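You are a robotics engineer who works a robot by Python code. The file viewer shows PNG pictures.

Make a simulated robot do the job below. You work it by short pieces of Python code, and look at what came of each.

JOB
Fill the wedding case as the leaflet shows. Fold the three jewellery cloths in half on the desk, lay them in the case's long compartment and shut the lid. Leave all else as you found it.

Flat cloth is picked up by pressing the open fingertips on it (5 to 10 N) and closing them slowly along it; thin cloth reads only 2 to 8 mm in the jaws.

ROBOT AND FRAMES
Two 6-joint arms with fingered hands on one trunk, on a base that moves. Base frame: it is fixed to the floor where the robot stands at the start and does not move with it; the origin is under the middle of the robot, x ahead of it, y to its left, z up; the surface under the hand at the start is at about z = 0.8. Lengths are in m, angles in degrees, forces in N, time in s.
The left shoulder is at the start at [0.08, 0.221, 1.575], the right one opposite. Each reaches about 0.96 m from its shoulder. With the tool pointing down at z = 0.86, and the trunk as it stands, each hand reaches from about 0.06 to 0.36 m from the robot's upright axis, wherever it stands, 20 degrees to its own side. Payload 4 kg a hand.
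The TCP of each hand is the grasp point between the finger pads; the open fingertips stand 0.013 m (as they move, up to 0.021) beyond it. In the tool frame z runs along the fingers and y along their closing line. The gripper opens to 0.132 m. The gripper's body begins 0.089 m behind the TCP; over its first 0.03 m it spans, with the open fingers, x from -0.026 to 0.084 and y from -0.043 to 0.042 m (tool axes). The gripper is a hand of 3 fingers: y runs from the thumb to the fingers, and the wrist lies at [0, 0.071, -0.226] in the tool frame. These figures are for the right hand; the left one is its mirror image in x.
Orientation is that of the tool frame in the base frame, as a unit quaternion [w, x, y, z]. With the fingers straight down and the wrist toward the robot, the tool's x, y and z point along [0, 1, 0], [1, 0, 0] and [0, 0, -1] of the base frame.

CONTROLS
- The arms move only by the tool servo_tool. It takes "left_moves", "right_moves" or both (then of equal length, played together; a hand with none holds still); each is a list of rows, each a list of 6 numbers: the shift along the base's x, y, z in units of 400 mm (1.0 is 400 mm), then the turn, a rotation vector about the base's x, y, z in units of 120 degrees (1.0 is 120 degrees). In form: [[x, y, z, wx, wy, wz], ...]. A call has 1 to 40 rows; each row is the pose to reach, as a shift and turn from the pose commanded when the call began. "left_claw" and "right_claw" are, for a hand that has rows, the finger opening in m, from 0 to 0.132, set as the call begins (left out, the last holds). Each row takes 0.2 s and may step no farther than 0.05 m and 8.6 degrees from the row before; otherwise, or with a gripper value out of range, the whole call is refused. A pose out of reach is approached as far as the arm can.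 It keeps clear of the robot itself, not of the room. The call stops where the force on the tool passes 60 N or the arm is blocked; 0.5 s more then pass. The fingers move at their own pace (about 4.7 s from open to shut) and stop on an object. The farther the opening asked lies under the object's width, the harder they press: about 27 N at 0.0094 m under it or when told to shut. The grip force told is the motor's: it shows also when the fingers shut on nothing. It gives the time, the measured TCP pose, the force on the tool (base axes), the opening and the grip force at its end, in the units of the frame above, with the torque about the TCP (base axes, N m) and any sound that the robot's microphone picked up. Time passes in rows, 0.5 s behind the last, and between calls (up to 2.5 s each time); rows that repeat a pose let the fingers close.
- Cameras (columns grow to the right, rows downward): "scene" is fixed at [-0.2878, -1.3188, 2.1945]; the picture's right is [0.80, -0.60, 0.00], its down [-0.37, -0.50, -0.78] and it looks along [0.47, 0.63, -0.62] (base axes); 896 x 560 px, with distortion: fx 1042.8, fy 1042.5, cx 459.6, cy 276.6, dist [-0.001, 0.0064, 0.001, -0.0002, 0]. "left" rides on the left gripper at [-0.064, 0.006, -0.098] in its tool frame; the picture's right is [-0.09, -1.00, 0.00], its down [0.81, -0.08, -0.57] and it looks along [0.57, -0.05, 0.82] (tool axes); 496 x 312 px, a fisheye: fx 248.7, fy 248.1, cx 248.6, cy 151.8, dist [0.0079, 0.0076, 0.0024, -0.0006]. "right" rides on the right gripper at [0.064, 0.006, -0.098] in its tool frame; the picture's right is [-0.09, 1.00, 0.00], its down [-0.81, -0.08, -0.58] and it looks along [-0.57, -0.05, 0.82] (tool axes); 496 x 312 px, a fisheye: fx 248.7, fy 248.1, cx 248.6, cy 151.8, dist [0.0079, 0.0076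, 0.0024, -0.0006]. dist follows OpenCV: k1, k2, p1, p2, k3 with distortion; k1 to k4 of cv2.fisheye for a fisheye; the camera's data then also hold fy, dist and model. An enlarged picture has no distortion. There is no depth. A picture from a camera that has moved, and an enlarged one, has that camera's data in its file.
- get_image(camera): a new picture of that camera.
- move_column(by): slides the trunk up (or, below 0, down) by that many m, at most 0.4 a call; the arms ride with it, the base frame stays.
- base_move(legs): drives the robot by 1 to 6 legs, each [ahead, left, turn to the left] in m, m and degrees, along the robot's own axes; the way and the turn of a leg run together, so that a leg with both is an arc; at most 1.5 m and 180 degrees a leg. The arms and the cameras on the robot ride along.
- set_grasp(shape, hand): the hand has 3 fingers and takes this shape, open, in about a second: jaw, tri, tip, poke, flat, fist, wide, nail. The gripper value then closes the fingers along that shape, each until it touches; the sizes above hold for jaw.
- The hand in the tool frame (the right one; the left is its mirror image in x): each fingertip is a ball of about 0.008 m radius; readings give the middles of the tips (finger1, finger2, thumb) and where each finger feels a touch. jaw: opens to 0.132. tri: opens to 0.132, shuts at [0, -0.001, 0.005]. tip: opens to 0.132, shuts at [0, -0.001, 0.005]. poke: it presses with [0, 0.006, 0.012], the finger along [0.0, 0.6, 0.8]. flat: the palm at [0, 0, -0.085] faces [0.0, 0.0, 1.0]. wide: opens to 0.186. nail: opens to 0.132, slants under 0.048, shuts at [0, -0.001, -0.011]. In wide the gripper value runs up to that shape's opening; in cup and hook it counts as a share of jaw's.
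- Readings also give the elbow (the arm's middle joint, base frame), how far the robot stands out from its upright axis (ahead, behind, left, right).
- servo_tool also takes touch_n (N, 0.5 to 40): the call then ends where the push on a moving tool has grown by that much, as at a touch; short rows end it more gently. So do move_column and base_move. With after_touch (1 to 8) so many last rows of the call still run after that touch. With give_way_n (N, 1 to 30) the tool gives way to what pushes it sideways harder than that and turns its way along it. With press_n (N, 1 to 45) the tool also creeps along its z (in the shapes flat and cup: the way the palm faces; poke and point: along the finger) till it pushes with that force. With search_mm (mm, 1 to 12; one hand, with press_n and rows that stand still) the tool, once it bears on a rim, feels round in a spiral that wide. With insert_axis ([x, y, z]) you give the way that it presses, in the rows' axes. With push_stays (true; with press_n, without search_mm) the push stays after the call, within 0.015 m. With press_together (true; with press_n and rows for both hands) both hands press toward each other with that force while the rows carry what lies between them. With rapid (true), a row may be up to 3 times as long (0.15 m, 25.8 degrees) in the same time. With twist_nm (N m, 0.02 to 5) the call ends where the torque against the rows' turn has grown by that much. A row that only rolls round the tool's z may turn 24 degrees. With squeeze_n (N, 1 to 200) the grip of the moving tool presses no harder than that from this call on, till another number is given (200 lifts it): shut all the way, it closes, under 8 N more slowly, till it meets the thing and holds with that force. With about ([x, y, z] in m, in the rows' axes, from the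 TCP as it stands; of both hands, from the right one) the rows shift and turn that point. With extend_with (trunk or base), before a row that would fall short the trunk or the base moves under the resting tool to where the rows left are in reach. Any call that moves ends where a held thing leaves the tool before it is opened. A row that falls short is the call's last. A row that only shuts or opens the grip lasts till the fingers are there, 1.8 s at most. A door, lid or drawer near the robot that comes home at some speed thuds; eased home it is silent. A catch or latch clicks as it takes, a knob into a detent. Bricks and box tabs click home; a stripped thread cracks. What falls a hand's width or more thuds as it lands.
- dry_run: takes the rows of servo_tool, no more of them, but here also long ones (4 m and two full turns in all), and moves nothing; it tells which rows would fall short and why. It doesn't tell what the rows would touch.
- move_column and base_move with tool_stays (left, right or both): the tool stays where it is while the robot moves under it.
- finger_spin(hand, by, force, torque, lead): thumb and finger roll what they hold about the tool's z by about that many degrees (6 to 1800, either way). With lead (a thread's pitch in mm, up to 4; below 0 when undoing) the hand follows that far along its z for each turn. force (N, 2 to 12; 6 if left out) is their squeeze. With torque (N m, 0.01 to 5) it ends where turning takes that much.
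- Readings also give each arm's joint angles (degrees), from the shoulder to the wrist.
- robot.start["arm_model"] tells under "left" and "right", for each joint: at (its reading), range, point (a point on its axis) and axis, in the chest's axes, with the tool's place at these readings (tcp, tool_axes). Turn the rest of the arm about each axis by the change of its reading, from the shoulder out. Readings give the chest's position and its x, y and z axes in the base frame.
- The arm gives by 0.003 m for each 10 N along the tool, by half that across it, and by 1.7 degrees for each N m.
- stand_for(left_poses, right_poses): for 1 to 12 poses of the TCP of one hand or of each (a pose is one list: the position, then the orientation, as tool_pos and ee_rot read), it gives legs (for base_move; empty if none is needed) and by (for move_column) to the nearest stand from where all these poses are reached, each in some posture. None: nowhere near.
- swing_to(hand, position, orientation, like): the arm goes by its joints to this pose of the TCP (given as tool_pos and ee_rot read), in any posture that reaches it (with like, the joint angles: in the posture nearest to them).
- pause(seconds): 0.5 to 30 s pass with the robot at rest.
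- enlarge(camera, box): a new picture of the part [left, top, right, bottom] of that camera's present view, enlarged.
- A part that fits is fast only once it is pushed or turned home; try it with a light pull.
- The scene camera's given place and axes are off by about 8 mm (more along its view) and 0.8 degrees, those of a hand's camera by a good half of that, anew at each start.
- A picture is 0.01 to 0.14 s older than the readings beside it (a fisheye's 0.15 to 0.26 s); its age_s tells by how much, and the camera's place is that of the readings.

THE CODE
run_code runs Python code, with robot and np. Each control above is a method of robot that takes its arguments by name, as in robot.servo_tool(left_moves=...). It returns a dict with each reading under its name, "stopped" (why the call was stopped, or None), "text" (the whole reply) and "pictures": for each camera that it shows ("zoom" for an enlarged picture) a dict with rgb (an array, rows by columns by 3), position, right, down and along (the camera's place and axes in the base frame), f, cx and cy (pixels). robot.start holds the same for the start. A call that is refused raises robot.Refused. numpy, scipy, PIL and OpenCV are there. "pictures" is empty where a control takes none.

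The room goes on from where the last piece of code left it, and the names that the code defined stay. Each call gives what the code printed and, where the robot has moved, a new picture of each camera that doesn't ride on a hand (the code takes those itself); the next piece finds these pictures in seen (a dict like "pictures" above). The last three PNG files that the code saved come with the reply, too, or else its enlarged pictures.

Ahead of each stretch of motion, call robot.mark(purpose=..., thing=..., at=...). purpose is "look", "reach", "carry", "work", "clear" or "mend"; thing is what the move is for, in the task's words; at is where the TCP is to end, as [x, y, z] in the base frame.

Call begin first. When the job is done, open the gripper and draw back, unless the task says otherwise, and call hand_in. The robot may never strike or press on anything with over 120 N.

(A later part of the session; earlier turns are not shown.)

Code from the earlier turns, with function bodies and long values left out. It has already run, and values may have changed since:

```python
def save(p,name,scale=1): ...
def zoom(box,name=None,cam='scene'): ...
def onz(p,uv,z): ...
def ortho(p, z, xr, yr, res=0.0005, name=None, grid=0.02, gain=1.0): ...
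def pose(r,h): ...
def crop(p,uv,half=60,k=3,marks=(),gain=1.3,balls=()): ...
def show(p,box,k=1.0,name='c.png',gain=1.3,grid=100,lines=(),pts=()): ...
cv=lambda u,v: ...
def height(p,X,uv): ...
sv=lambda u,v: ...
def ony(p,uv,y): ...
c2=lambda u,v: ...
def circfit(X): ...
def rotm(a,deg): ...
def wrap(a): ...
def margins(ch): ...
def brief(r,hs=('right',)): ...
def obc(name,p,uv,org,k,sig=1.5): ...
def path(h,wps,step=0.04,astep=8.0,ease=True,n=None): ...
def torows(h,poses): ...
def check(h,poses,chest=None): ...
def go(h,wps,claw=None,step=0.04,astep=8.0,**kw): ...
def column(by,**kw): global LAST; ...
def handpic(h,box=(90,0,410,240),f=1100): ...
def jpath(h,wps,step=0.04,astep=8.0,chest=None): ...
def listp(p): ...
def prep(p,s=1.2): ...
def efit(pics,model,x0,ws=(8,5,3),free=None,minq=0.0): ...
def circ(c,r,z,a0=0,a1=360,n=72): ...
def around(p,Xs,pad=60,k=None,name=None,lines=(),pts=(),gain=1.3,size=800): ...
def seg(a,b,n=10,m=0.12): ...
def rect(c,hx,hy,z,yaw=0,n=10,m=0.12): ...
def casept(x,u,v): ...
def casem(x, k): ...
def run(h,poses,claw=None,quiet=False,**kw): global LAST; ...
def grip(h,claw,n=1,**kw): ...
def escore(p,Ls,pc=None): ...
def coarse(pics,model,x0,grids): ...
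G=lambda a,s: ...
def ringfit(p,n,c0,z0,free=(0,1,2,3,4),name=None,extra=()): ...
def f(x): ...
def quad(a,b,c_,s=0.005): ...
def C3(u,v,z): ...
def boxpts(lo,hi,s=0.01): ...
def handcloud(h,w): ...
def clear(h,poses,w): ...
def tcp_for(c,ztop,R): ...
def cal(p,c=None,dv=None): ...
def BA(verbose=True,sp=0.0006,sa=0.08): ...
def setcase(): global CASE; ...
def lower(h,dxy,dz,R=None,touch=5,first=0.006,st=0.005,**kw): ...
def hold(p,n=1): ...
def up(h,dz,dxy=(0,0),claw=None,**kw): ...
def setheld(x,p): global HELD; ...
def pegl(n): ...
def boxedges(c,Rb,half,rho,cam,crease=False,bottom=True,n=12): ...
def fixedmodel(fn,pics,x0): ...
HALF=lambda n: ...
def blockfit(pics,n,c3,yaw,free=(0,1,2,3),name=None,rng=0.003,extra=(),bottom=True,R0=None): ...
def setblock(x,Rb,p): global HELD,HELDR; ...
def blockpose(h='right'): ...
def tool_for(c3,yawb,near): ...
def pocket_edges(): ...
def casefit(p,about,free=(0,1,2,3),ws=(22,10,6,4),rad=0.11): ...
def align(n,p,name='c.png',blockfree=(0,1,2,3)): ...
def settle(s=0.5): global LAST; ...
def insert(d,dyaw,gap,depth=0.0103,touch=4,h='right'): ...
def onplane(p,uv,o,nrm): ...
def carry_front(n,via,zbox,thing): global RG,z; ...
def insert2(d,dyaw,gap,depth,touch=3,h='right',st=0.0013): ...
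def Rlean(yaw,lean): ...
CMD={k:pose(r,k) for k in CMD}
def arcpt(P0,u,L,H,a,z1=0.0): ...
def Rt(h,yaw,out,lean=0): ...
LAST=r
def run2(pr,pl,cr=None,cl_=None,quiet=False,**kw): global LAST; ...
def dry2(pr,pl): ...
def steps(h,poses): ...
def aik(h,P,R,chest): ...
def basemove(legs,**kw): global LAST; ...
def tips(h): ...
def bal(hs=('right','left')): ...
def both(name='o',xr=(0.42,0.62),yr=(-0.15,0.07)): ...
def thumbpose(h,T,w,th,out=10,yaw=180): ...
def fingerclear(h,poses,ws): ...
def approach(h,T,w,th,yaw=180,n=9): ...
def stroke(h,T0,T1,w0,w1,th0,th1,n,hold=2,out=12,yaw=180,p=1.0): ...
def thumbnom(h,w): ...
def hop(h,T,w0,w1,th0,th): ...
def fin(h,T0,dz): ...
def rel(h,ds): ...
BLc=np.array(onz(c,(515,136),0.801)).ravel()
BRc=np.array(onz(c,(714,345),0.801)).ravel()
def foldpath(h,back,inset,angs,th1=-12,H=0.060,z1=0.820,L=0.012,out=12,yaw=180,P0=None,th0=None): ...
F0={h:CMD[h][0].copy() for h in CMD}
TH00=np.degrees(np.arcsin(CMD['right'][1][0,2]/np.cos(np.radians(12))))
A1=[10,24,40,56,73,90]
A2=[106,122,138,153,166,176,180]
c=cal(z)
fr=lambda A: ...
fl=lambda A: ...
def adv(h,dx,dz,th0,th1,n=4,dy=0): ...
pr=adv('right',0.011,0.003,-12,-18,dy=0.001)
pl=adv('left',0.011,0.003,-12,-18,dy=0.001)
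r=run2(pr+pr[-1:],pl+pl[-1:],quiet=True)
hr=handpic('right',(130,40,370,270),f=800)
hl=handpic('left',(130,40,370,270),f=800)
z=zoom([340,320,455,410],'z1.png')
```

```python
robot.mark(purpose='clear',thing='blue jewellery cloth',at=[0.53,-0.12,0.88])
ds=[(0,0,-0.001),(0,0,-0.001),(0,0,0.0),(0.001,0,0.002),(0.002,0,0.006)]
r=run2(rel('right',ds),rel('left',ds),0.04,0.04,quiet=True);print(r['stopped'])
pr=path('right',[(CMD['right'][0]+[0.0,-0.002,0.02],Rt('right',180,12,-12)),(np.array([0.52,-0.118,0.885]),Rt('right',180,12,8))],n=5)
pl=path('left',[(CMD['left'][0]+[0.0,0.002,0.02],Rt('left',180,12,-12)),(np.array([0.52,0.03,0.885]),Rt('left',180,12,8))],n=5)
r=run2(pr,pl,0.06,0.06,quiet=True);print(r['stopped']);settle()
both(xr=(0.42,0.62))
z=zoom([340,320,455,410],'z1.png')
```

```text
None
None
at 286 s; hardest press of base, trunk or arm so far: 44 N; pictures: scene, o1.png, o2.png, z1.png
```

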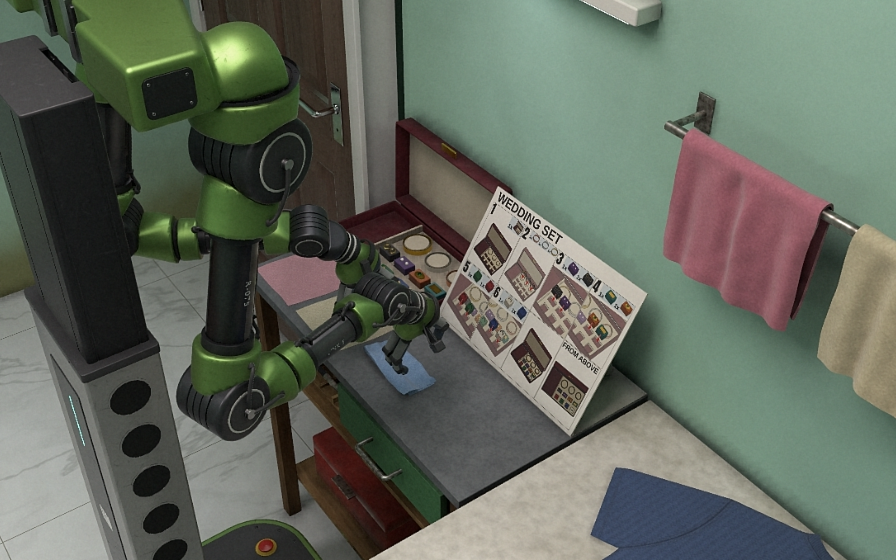

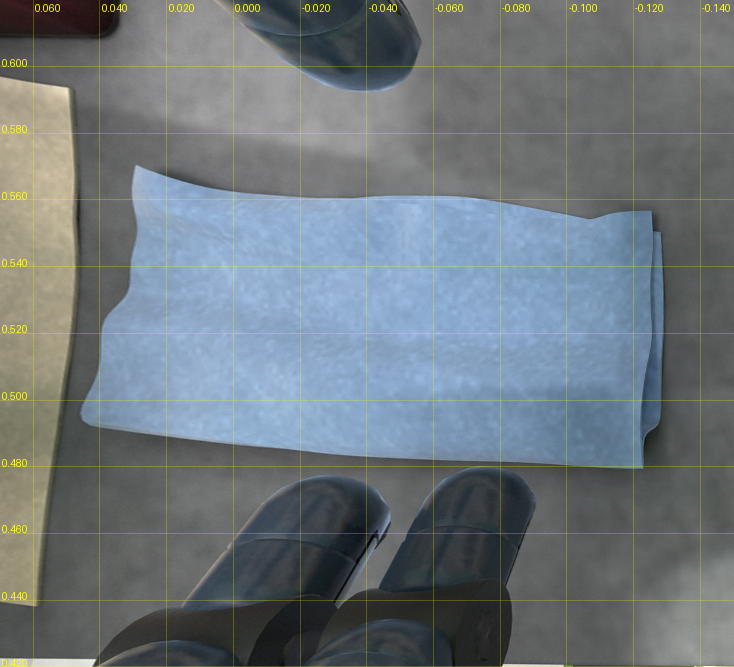

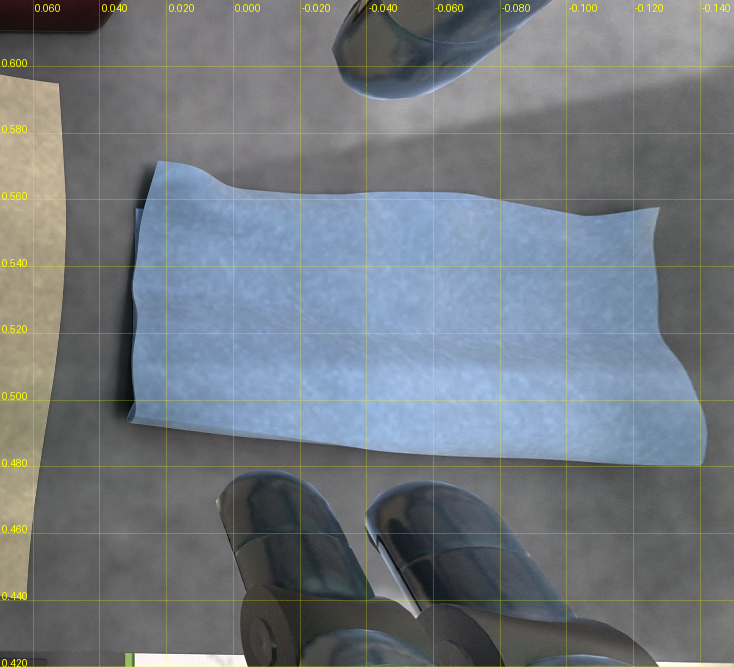

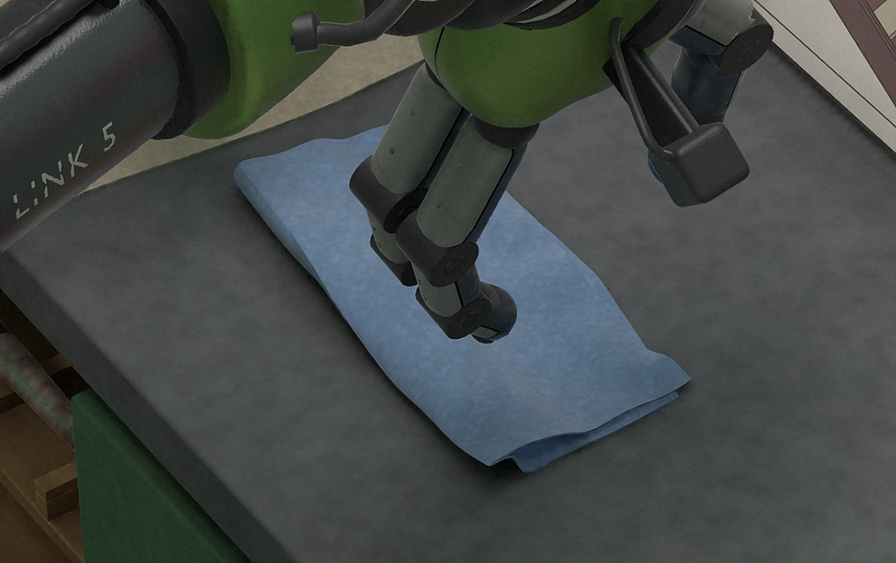

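```python
robot.mark(purpose='reach',thing='beige jewellery cloth',at=[0.428,0.075,0.785])
r=basemove([[0.0,0.143,0.0]])
WS=0.068;THS=32
TR=np.array([0.464,0.0755,0.806]);TL=np.array([0.471,0.2075,0.8063])
def toedge(h,T,n):
    Pe,Re=thumbpose(h,np.array(T)+[-0.003,0,0.012],WS,THS,12)
    return path(h,[(Pe+[0.012,0,0.055],Rt(h,180,12,THS-8)),(Pe+[-0.003,0,0.022],Re),(Pe,Re)],n=n)
pr=toedge('right',TR,9);pl=toedge('left',TL,9)
print(steps('right',pr),steps('left',pl),fingerclear('right',pr,WS),fingerclear('left',pl,WS));check('right',pr);check('left',pl)
d=dry2(pr,pl)
if 'every row' in d['text'] and min(fingerclear('right',pr,WS)+fingerclear('left',pl,WS))>3:
    r=run2(pr,pl,WS,WS,quiet=True);print(r['stopped']);settle()
    BIAS={h:(np.array(LAST[h+'_contact_force']),np.array(LAST[h+'_torque'])) for h in CMD}
    both(xr=(0.39,0.62),yr=(0.02,0.26));print(tips('right'),tips('left'))
```

```text
t 288.0 stopped None chest [0.1147, 0.1419, 1.4928] base [0.1164, 0.1409, -0.2]
right [0.5194 0.0277 0.8853] yaw -180.0 z [ 0.133  0.2   -0.971] F [0.3, 0.7, 0.3] T [-0.11, 0.05, -0.03] open 0.0598 grip 0.0
  tips [[0.0119, 0.038, 0.0049], [-0.0124, 0.0384, 0.0051], [-0.0001, -0.0392, 0.0047]] q [-15.5, -22.4, 0.0, 112.6, -4.1, -41.3, -159.2]
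left [0.5198 0.1747 0.8852] yaw 179.9 z [ 0.132 -0.21  -0.969] F [-0.3, -0.6, -0.8] T [0.04, -0.11, 0.04] open 0.0587 grip 0.0
  tips [[-0.0123, 0.0378, 0.0057], [0.0122, 0.0381, 0.0062], [0.0009, -0.0381, 0.0049]] q [-31.7, -17.7, 0.0, 109.1, -20.5, -46.0, -136.5]
hardest press of base, trunk or arm so far: 44 N
(np.float64(0.0258), np.float64(4.19)) (np.float64(0.0234), np.float64(3.9)) [np.float64(60.3), np.float64(54.2), np.float64(45.5), np.float64(35.4), np.float64(27.8), np.float64(22.5), np.float64(22.4), np.float64(21.4), np.float64(19.2)] [np.float64(59.9), np.float64(53.2), np.float64(43.9), np.float64(32.9), np.float64(23.5), np.float64(16.1), np.float64(15.4), np.float64(14.3), np.float64(12.2)]
rows 9 min margin 19.1 at 0 [ -19.  -25.    0.  113.  -10.  -38. -153.] end [-63. -31.   0.  91. -92. -50. -55.] max dq 18.0
rows 9 min margin 32.4 at 5 [-54. -34.   0. 103. -81. -41. -71.] end [-59. -30.   0.  91. -94. -47. -55.] max dq 15.0
every row is in reach
left fingertips at the last pose, as now bent (base frame): [[0.402, 0.217, 0.772], [0.399, 0.194, 0.776], [0.464, 0.206, 0.815]]
right fingertips at the last pose, as now bent (base frame): [[0.394, 0.062, 0.772], [0.392, 0.086, 0.776], [0.458, 0.074, 0.814]]
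None
[[0.39006879 0.06350003 0.77011686]
 [0.38639173 0.08716017 0.77438618]
 [0.46175372 0.07507457 0.81734567]] [[0.39824798 0.21646595 0.77015674]
 [0.39460531 0.19357501 0.77475955]
 [0.46782333 0.2062742  0.81737167]]
at 291 s; hardest press of base, trunk or arm so far: 44 N; pictures: scene, o1.png, o2.png
```

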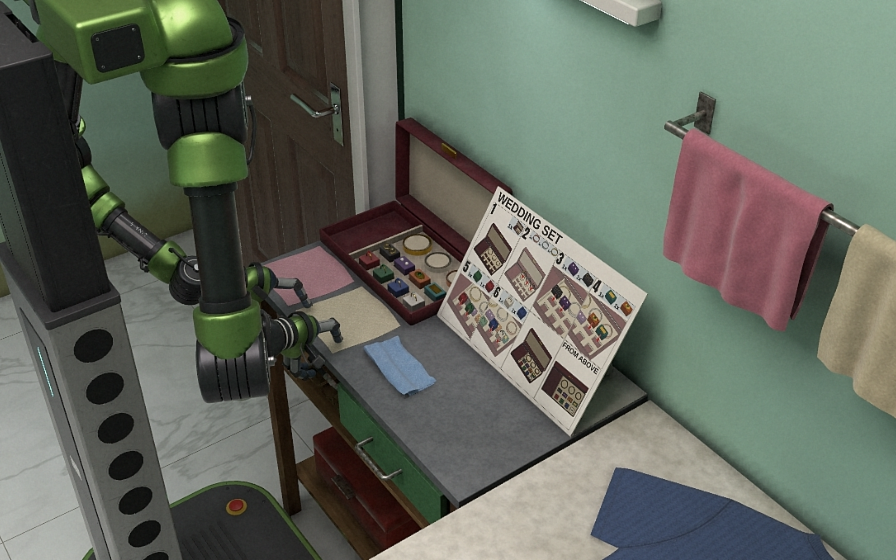

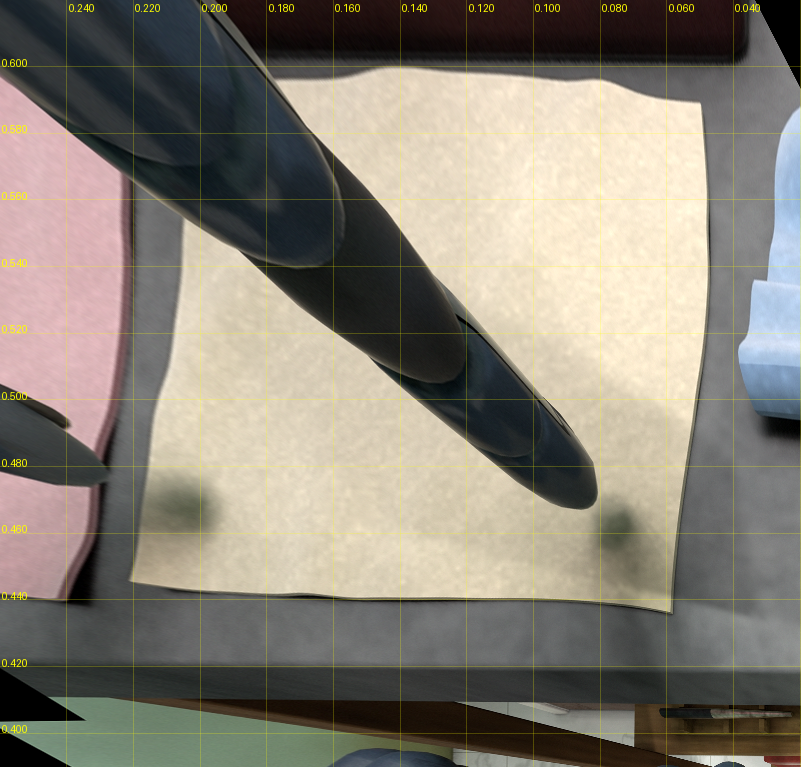

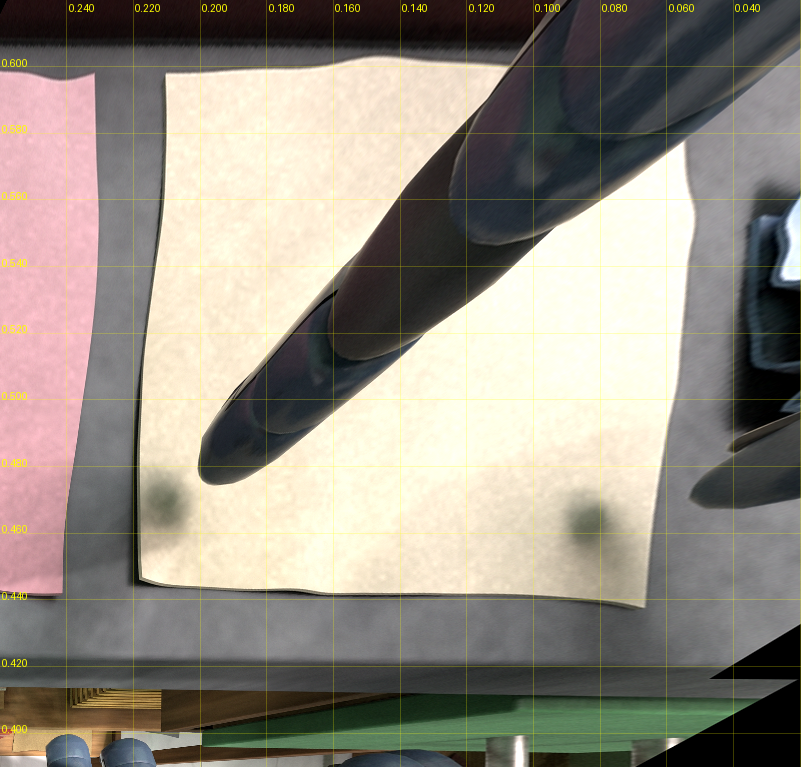

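```python
def runall(pr,pl,cr,cl_,**k):
    r=run2(pr,pl,cr,cl_,quiet=True,**k)
    import re
    while r['stopped'] and 'left the tool' in r['stopped']:
        i=int(re.search(r'row (\d+)',r['stopped']).group(1));print('resume after',i);pr=pr[i:];pl=pl[i:]
        if not pr: break
        r=run2(pr,pl,cr,cl_,quiet=True,**k)
    print(r['stopped'],r['right_grasp_force'],r['left_grasp_force'],r['right_opening'],r['left_opening'],r['time']);return r
def slide(TR,TL,thing,xe=0.420):
    robot.mark(purpose='reach',thing=thing,at=[float(v) for v in thumbpose('right',TR,WS,THS,12)[0]])
    dn=lambda h,T:[thumbpose(h,np.array(T)+[0,0,d],WS,THS,12) for d in (0.006,0.002,0)]
    r=run2(dn('right',TR),dn('left',TL),quiet=True);bal()
    robot.mark(purpose='work',thing=thing,at=[xe-0.012,float(TR[1]),0.8])
    out={}
    for h in CMD:
        T0=thumbnom(h,WS);T1=np.array([xe+0.009,T0[1],T0[2]])
        ps=[thumbpose(h,T0+[-0.001,0,0],WS-0.002,THS,12)]+stroke(h,T0,T1,WS,0.015,THS,41,9,0)
        ps+=[thumbpose(h,T1+[dx,0,dz],0.014,th,12) for dx,dz,th in ((-0.002,0,39),(-0.006,0.0003,37.5),(-0.010,0.001,37),(-0.011,0.001,37))]
        out[h]=ps;print(h,np.round(T0,4),fingerclear(h,ps,np.clip(WS-0.0058*np.arange(0,14),0.014,None)))
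    r=runall(out['right'],out['left'],0.014,0.014,squeeze_n=20);bal();print(tips('right'),tips('left'))
def pics(box):
    hr=handpic('right',(130,60,370,270),f=800);hl=handpic('left',(130,60,370,270),f=800)
    save(hr,'r1.png',1);save(hl,'l1.png',1)
    z=zoom(box,'z1.png');z['cam']='scene';return z
slide(np.array([0.4645,0.074,0.806]),np.array([0.4695,0.206,0.8063]),'beige jewellery cloth')
z=pics([265,255,420,375])
```

```text
right F [-0.9 -0.4  2.7] cop rel TCP mm [48. -6.] tips rel [[-31.8, -10.4, -40.6], [-35.5, 13.3, -36.5], [39.6, 0.5, 8.3]] open 0.0685
left F [-0.9  1.   4.2] cop rel TCP mm [24. -4.] tips rel [[-30.0, 10.0, -40.8], [-33.8, -12.9, -36.3], [39.4, -1.3, 7.8]] open 0.0688
['left_touch: [-, -, [-0.0012, -0.0399, 0.0106]]', 'right_touch: [-, -, [0.0029, -0.0395, 0.0109]]']
left [0.4694 0.2062 0.8083] [np.float64(11.0), np.float64(9.6), np.float64(8.4), np.float64(7.4), np.float64(6.4), np.float64(5.5), np.float64(4.8), np.float64(4.1), np.float64(3.6), np.float64(3.2), np.float64(4.9), np.float64(9.5), np.float64(13.7), np.float64(14.7)]
right [0.4638 0.0731 0.8078] [np.float64(16.6), np.float64(14.6), np.float64(12.8), np.float64(11.1), np.float64(9.5), np.float64(8.0), np.float64(6.6), np.float64(5.3), np.float64(4.2), np.float64(3.2), np.float64(4.9), np.float64(9.5), np.float64(13.7), np.float64(14.7)]
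resume after 11
None 0.0 0.1 0.0133 0.0122 296.2
right F [-0.4 -0.4  2.3] cop rel TCP mm [22. -4.] tips rel [[-7.5, -10.1, -13.3], [-10.8, 13.1, -8.9], [14.7, 1.0, 7.3]] open 0.0133
left F [2.  0.4 1.3] cop rel TCP mm [ 21. -23.] tips rel [[-7.0, 10.4, -13.4], [-11.2, -13.1, -8.4], [15.8, -0.9, 8.4]] open 0.0122
['left_touch: [-, -, [-0.0052, -0.0176, 0.015]]', 'right_touch: [-, -, [0.0046, -0.016, 0.0149]]']
[[0.39519903 0.0615818  0.7866843 ]
 [0.39186095 0.08484358 0.79108051]
 [0.41744266 0.07274731 0.80725229]] [[0.3964181  0.21708897 0.78655161]
 [0.39224539 0.19364746 0.79164218]
 [0.41916859 0.20575881 0.80839888]]
at 296 s; hardest press of base, trunk or arm so far: 44 N; pictures: scene, r1.png, l1.png, z1.png
```

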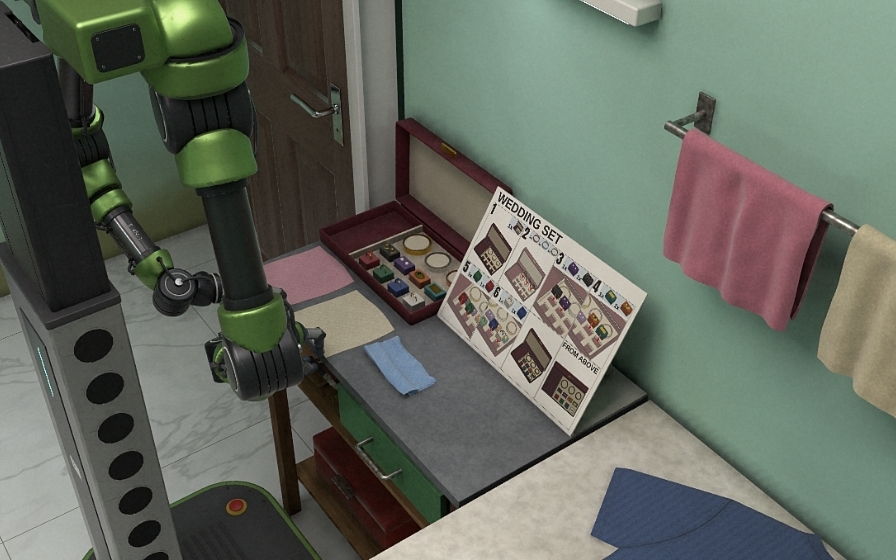

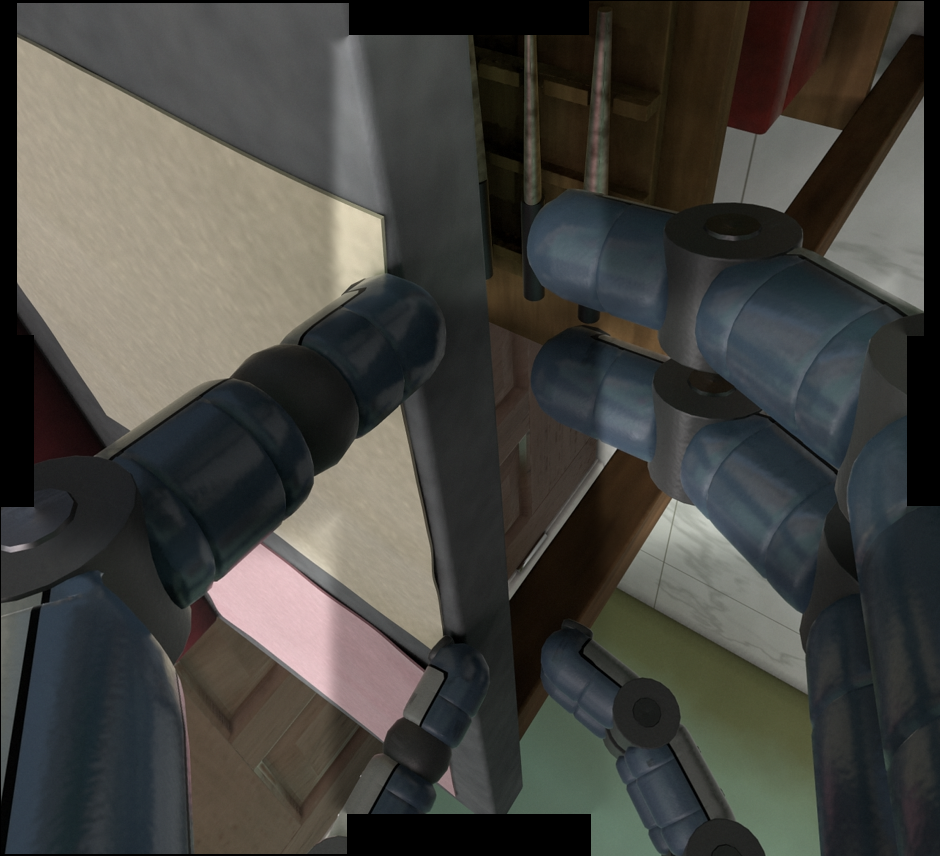

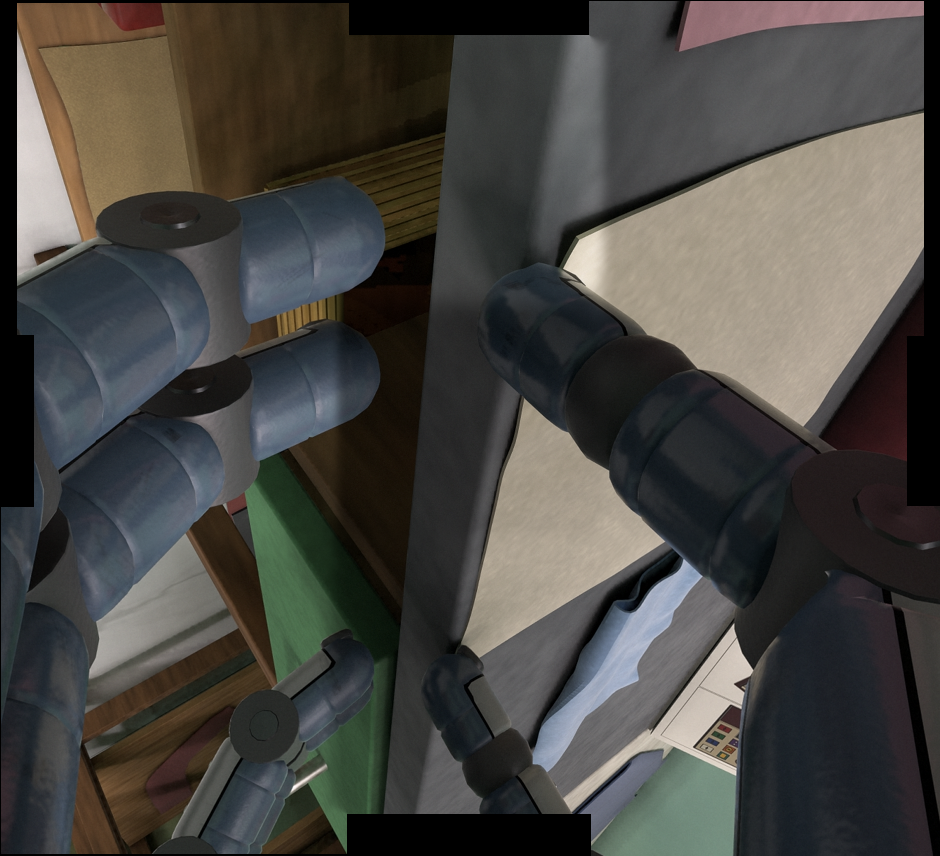

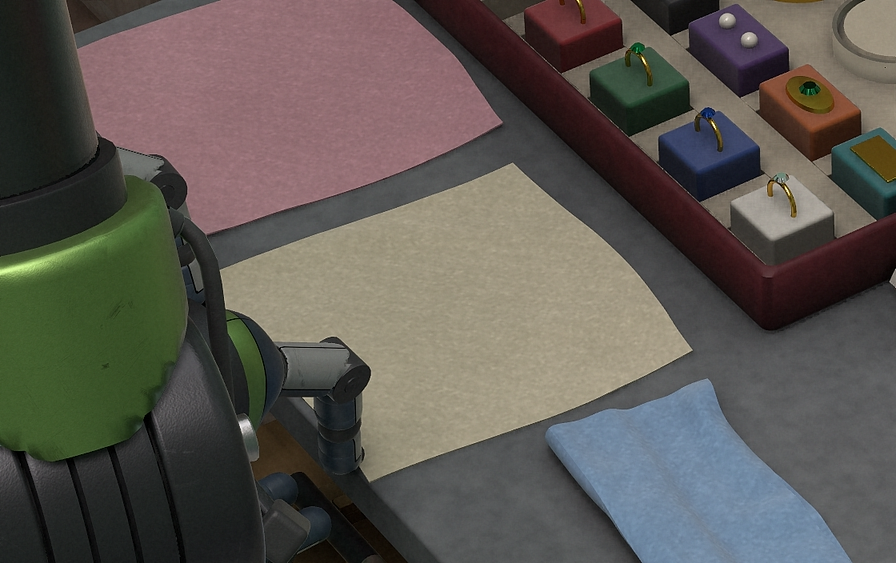

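```python
both(xr=(0.39,0.62),yr=(0.02,0.26))
ortho(cal(z),0.801,(0.39,0.62),(0.02,0.26),0.0003,'o3.png',0.02,1.2)
```

```text
at 296 s; hardest press of base, trunk or arm so far: 44 N; pictures: o1.png, o2.png, o3.png
```

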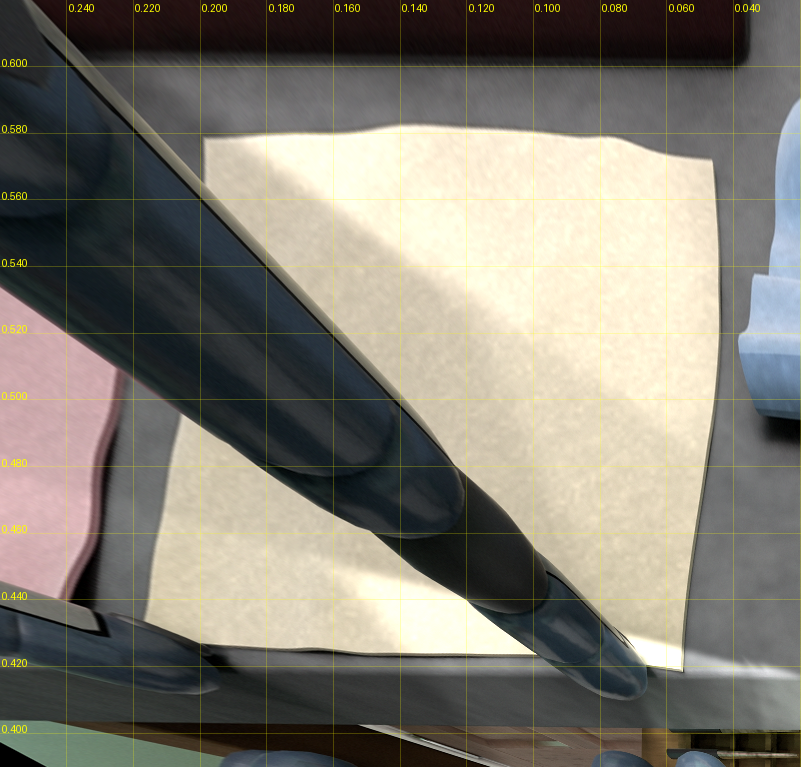

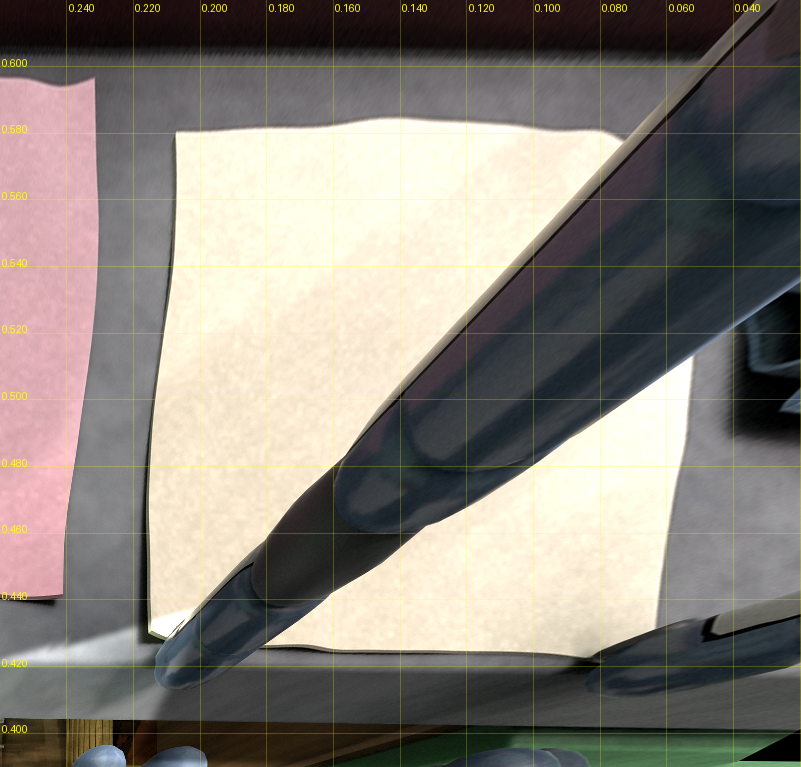

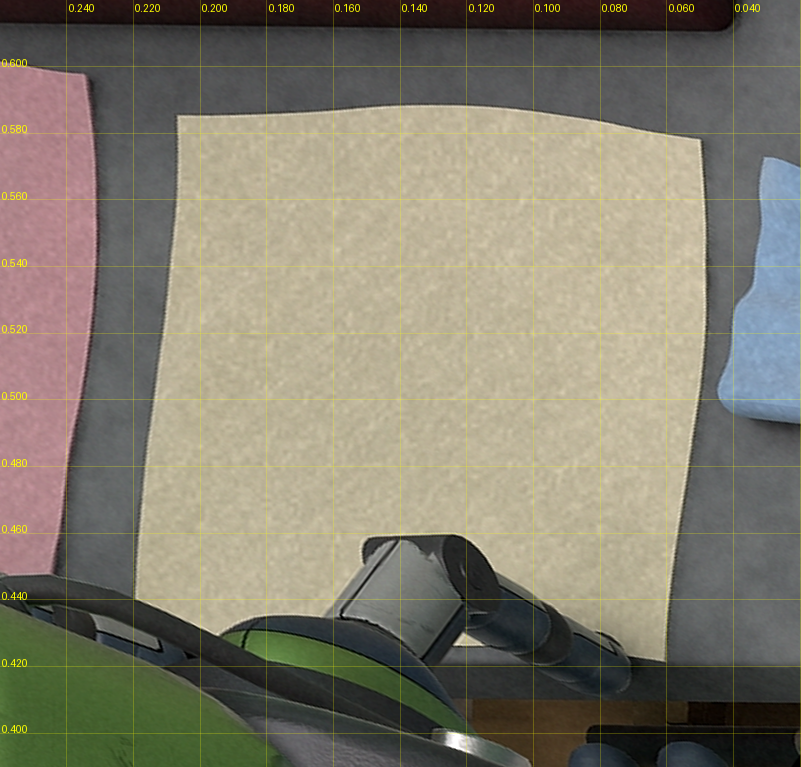

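```python
W2=0.052;TH2=42
robot.mark(purpose='mend',thing='beige jewellery cloth',at=[0.42,0.072,0.785])
TR=np.array([0.447,0.072,0.8085]);TL=np.array([0.4535,0.204,0.8085])
def hop2(h,T,w0,w1,th0,th1):
    T0=thumbnom(h,w0);o=[];ws=[]
    for i,(s,dz) in enumerate(((0,.007),(.1,.011),(.25,.012),(.42,.012),(.6,.012),(.78,.011),(.93,.009),(1,.006),(1,.002),(1,0))):
        w=min(w1,w0+0.005*i);ws.append(w);o.append(thumbpose(h,T0+(T-T0)*s+[0,0,dz],w,th0+(th1-th0)*s,12))
    return o,ws
pr,ws=hop2('right',TR,0.014,W2,37,TH2);pl,ws=hop2('left',TL,0.014,W2,37,TH2)
print(fingerclear('right',pr,ws),fingerclear('left',pl,ws))
r=runall(pr,pl,W2,W2)
kw=dict(press_n=6,push_stays=True,insert_axis=[0,0,-1])
r=runall([CMD['right']]*4,[CMD['left']]*4,None,None,**kw);bal()
robot.mark(purpose='work',thing='beige jewellery cloth',at=[0.40,0.072,0.785])
def dragto(h,x,w,n):
    T0=thumbnom(h,w);return rel(h,[((x-T0[0])*t,0,0) for t in list(np.arange(1,n+1)/n)+[1]])
r=runall(dragto('right',0.427,W2,5),dragto('left',0.427,W2,5),None,None,**kw);bal();print(tips('right'),tips('left'))
z=pics([265,255,420,375])
```

```text
[np.float64(14.8), np.float64(15.7), np.float64(14.9), np.float64(13.4), np.float64(11.5), np.float64(9.5), np.float64(8.3), np.float64(9.7), np.float64(12.0), np.float64(12.0)] [np.float64(14.1), np.float64(14.4), np.float64(12.8), np.float64(10.3), np.float64(7.3), np.float64(4.2), np.float64(2.2), np.float64(3.2), np.float64(5.5), np.float64(5.5)]
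None 0.1 0.1 0.0527 0.0506 299.6
None 0.1 0.1 0.0529 0.0517 301.2
right F [-1.4  0.6  5.8] cop rel TCP mm [31. -2.] tips rel [[-21.1, -10.5, -41.6], [-23.8, 12.1, -38.7], [29.4, -0.1, 7.7]] open 0.0529
left F [-1.7  1.5  6.6] cop rel TCP mm [30. -9.] tips rel [[-18.9, 10.4, -40.7], [-22.6, -12.9, -37.3], [29.3, -1.2, 8.7]] open 0.0517
['right_touch: [-, -, [0.0012, -0.0299, 0.0103]]']
None 0.1 0.1 0.0543 0.0536 303.0
right F [4.7 0.1 8.4] cop rel TCP mm [35. -2.] tips rel [[-21.1, -10.4, -42.5], [-23.8, 12.2, -39.6], [30.1, 0.7, 7.3]] open 0.0543
left F [6.4 0.9 8.4] cop rel TCP mm [36. -6.] tips rel [[-18.9, 10.4, -42.3], [-22.6, -12.9, -38.9], [30.8, -0.6, 8.8]] open 0.0536
['right_touch: [-, -, [0.0014, -0.0304, 0.0098]]']
[[0.37986799 0.06118874 0.75747353]
 [0.37720867 0.08376053 0.76038945]
 [0.43111777 0.07225168 0.80731007]] [[0.38228106 0.21444388 0.7576939 ]
 [0.3785548  0.19108345 0.76112685]
 [0.43204422 0.20335411 0.80875166]]
at 303 s; hardest press of base, trunk or arm so far: 44 N; pictures: scene, r1.png, l1.png, z1.png
```

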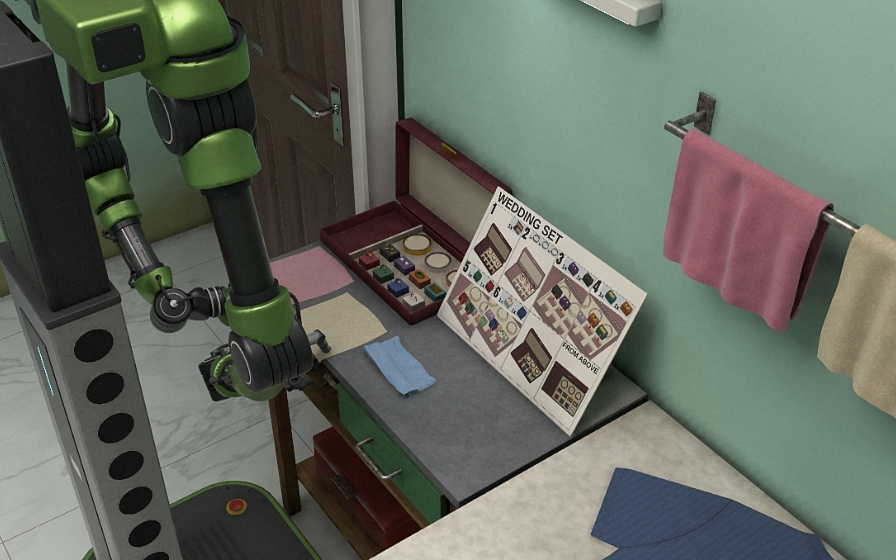

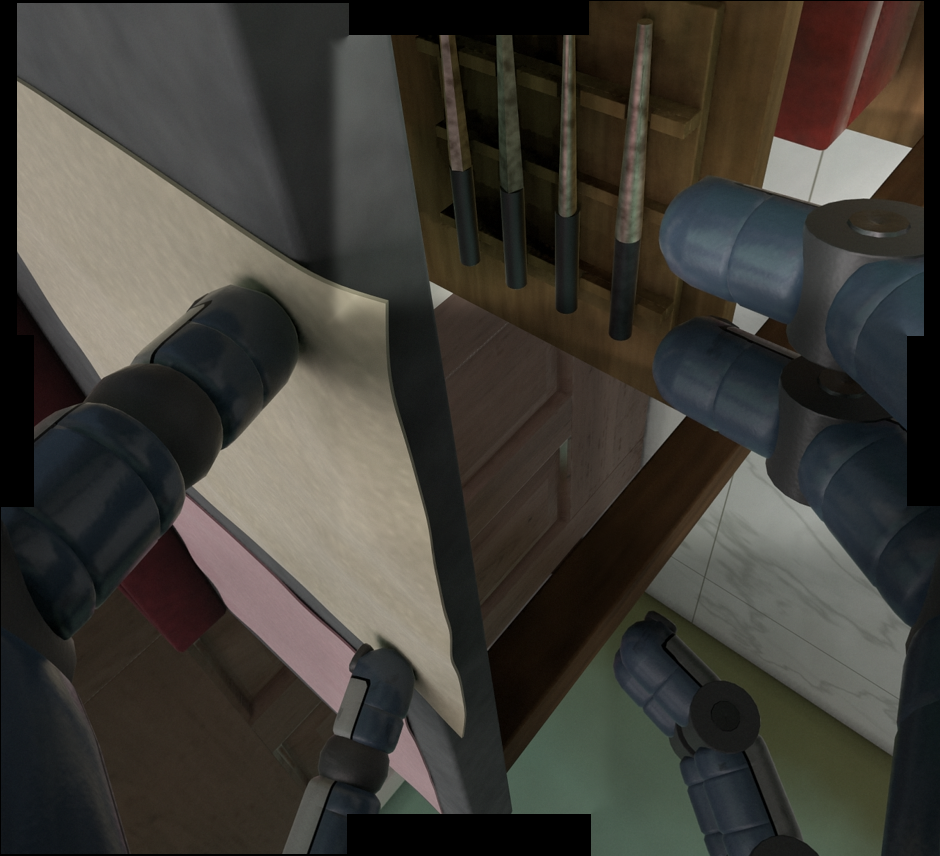

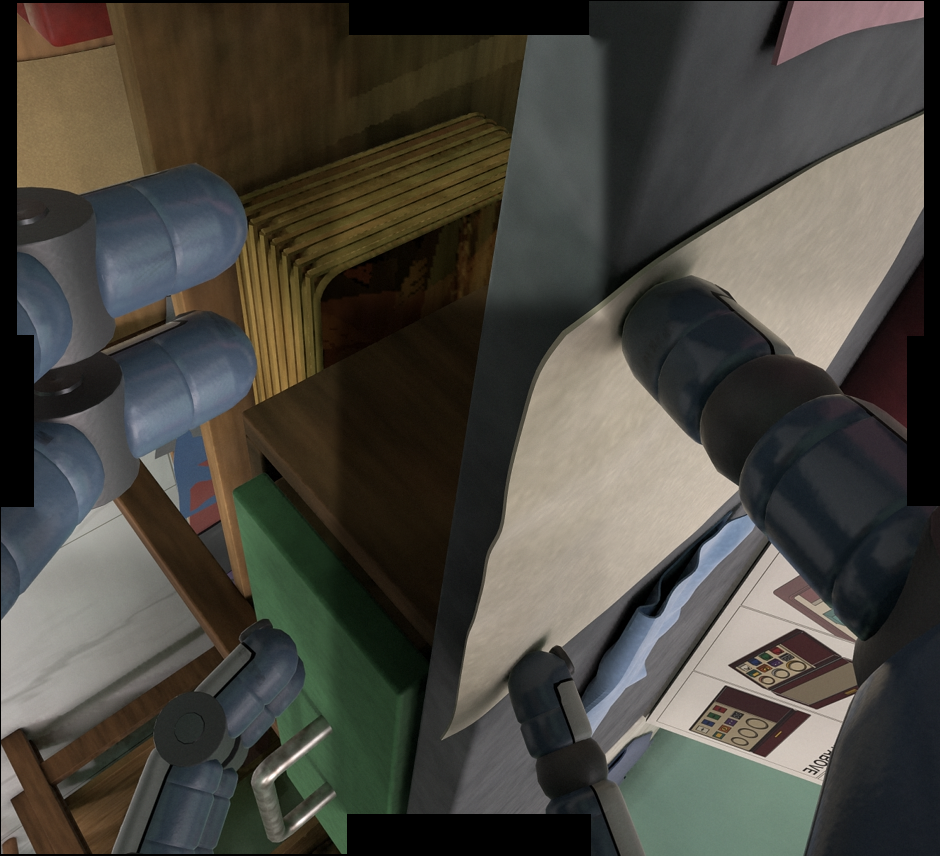

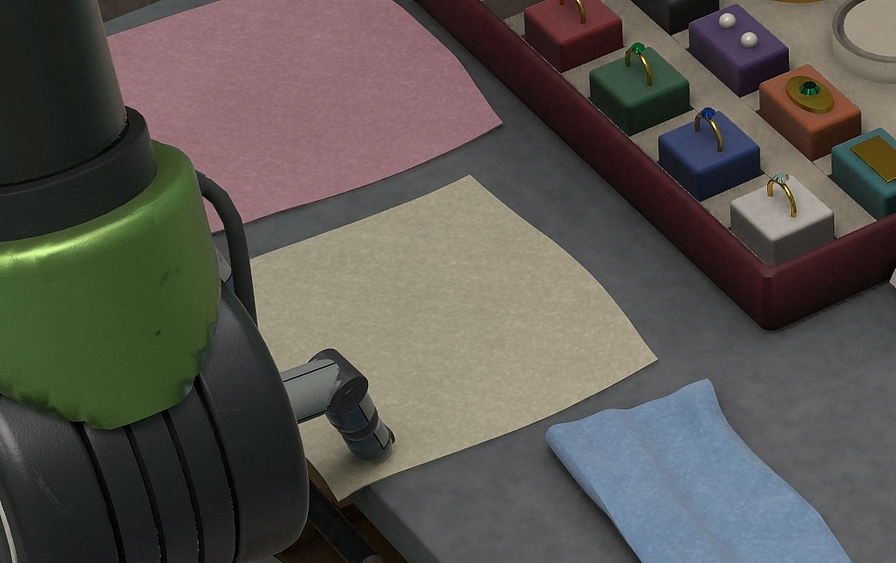

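```python
def under(h,w0,th0,n=8):
    T0=thumbnom(h,w0);T1=T0+[-0.003,0,0]
    ps=[thumbpose(h,T0,w0-0.001,th0,12)]+stroke(h,T0,T1,w0,0.012,th0,47,n,1)
    ps+=[thumbpose(h,T1+[dx,0,0],0.012,47,12) for dx in (-0.003,-0.006,-0.007)]
    print(h,np.round(T0,4),fingerclear(h,ps,np.clip(w0-0.0056*np.arange(0,len(ps)),0.012,None)));return ps
r=runall(under('right',W2,TH2),under('left',W2,TH2),0.012,0.012,**dict(kw,press_n=4));bal();print(tips('right'),tips('left'))
z=pics([265,255,420,375])
```

```text
right [0.4294 0.0723 0.8065] [np.float64(29.1), np.float64(25.4), np.float64(21.5), np.float64(17.5), np.float64(13.7), np.float64(10.0), np.float64(6.3), np.float64(2.7), np.float64(0.8), np.float64(0.8), np.float64(3.8), np.float64(6.8), np.float64(7.8)]
left [0.4296 0.2031 0.8071] [np.float64(29.0), np.float64(25.3), np.float64(21.3), np.float64(17.4), np.float64(13.6), np.float64(9.8), np.float64(6.1), np.float64(2.5), np.float64(0.6), np.float64(0.6), np.float64(3.6), np.float64(6.6), np.float64(7.6)]
None 4.6 0.0 0.015 0.0122 306.2
right F [3.  0.6 5. ] cop rel TCP mm [23.  3.] tips rel [[-0.3, -11.1, -14.6], [-3.9, 12.5, -11.4], [16.0, 1.3, 8.0]] open 0.015
left F [-1.1  0.1  8.5] cop rel TCP mm [25. -3.] tips rel [[0.6, 11.0, -11.9], [-3.4, -12.9, -8.8], [16.1, -1.2, 8.9]] open 0.0122
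['left_touch: [-, -, [-0.0017, -0.0155, 0.0109]]', 'right_touch: [-, -, [0.0014, -0.0152, 0.01]]']
[[0.40491763 0.05965606 0.78535445]
 [0.40131505 0.0832616  0.78861946]
 [0.42117606 0.07205524 0.80796184]] [[0.40530484 0.21536316 0.7881483 ]
 [0.40128897 0.1914828  0.79118495]
 [0.42083664 0.20316339 0.80893072]]
at 307 s; hardest press of base, trunk or arm so far: 44 N; pictures: scene, r1.png, l1.png, z1.png
```

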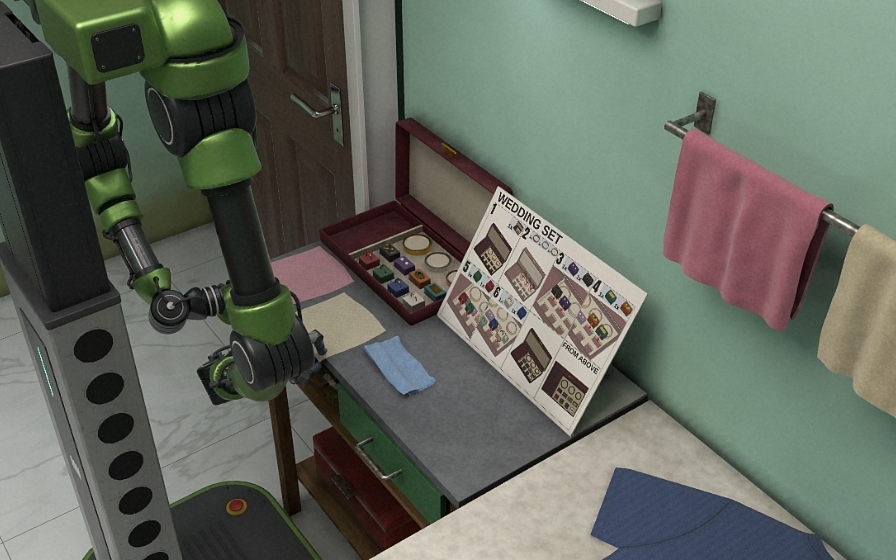

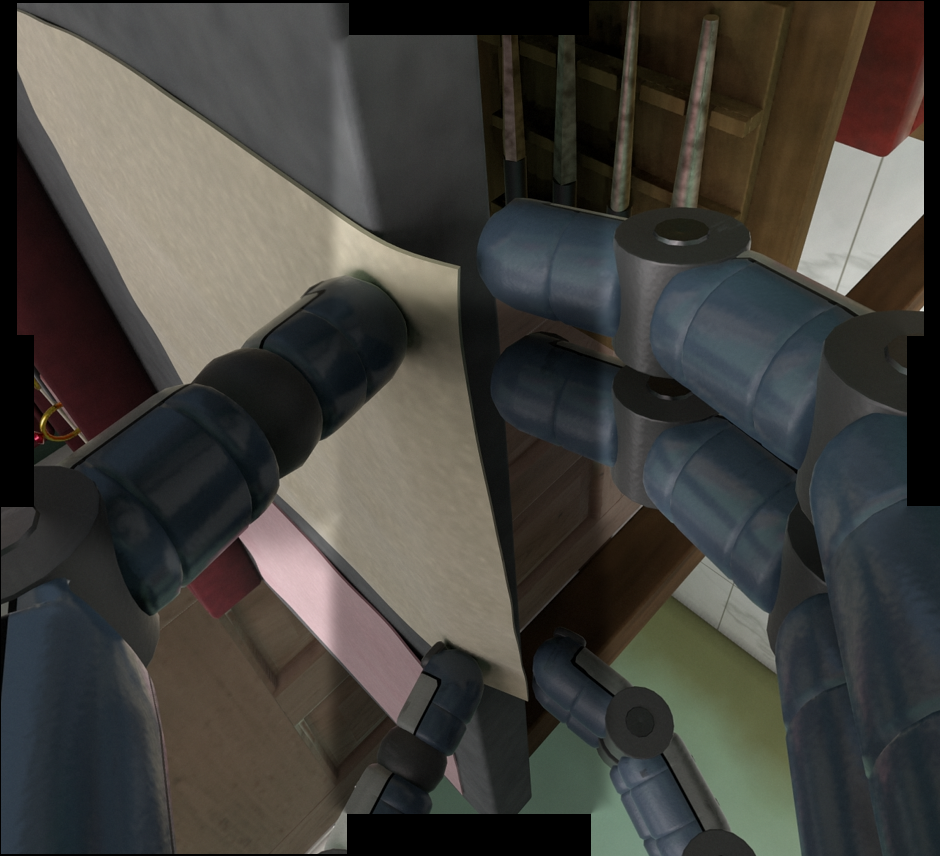

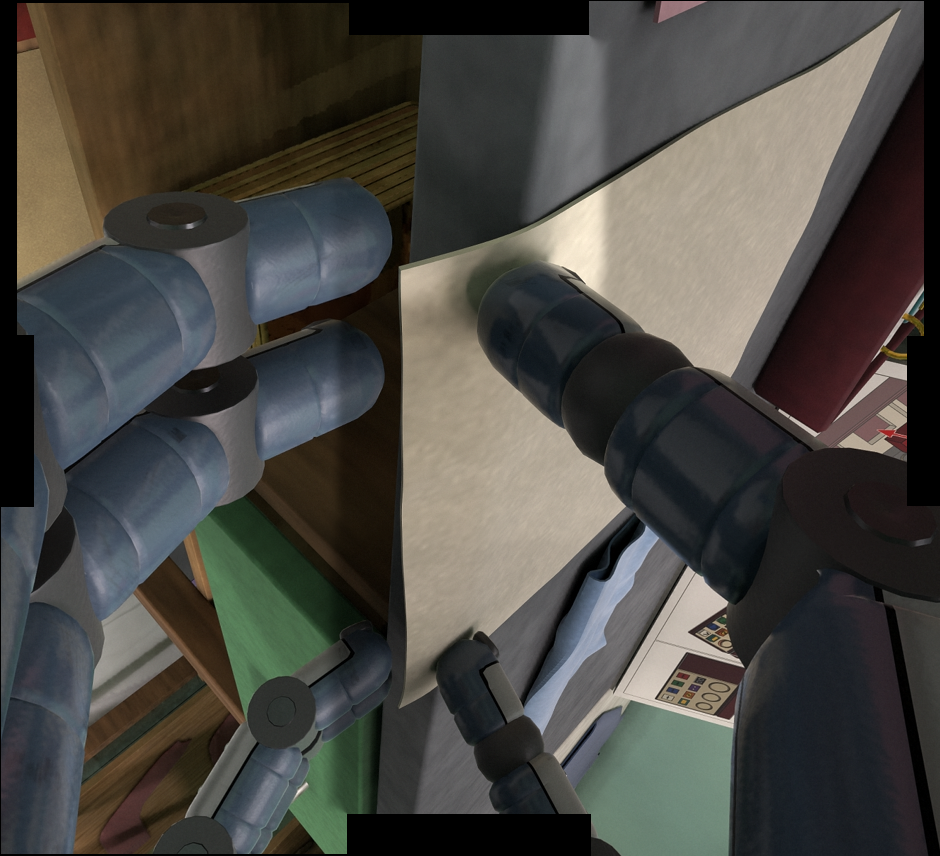

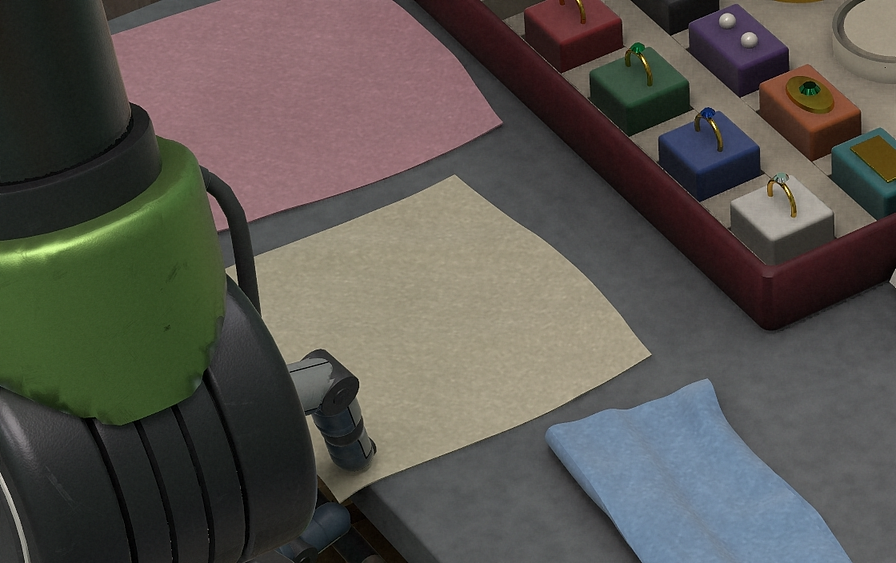

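```python
ds=[(-0.002,0,0.001),(-0.003,0,0.003),(-0.003,0,0.006),(-0.003,0,0.008),(-0.003,0,0.009),(-0.003,0,0.009)]
r=runall(rel('right',ds),rel('left',ds),0.0,0.0,squeeze_n=8);bal();print(tips('right'),tips('left'))
z=pics([265,255,420,375])
```

```text
None 0.1 8.0 0.0 0.0 309.1
right F [-0.4  1.  -0.3] cop rel TCP mm [ 162. -106.] tips rel [[3.9, -10.0, -3.8], [1.4, 12.3, -0.3], [9.5, 0.6, 6.8]] open 0.0
left F [ 0.9  0.5 -1.2] cop rel TCP mm [ 190. -206.] tips rel [[4.1, 10.6, 1.8], [0.7, -12.2, 4.9], [7.8, -0.8, 10.9]] open 0.0
[]
[[0.40581516 0.06047112 0.79619584]
 [0.40326956 0.08277134 0.79971728]
 [0.41136337 0.07112041 0.8067916 ]] [[0.4059709  0.21501536 0.80177336]
 [0.40255922 0.19218255 0.80492819]
 [0.40970758 0.2035799  0.81086882]]
at 309 s; hardest press of base, trunk or arm so far: 44 N; pictures: scene, r1.png, l1.png, z1.png
```

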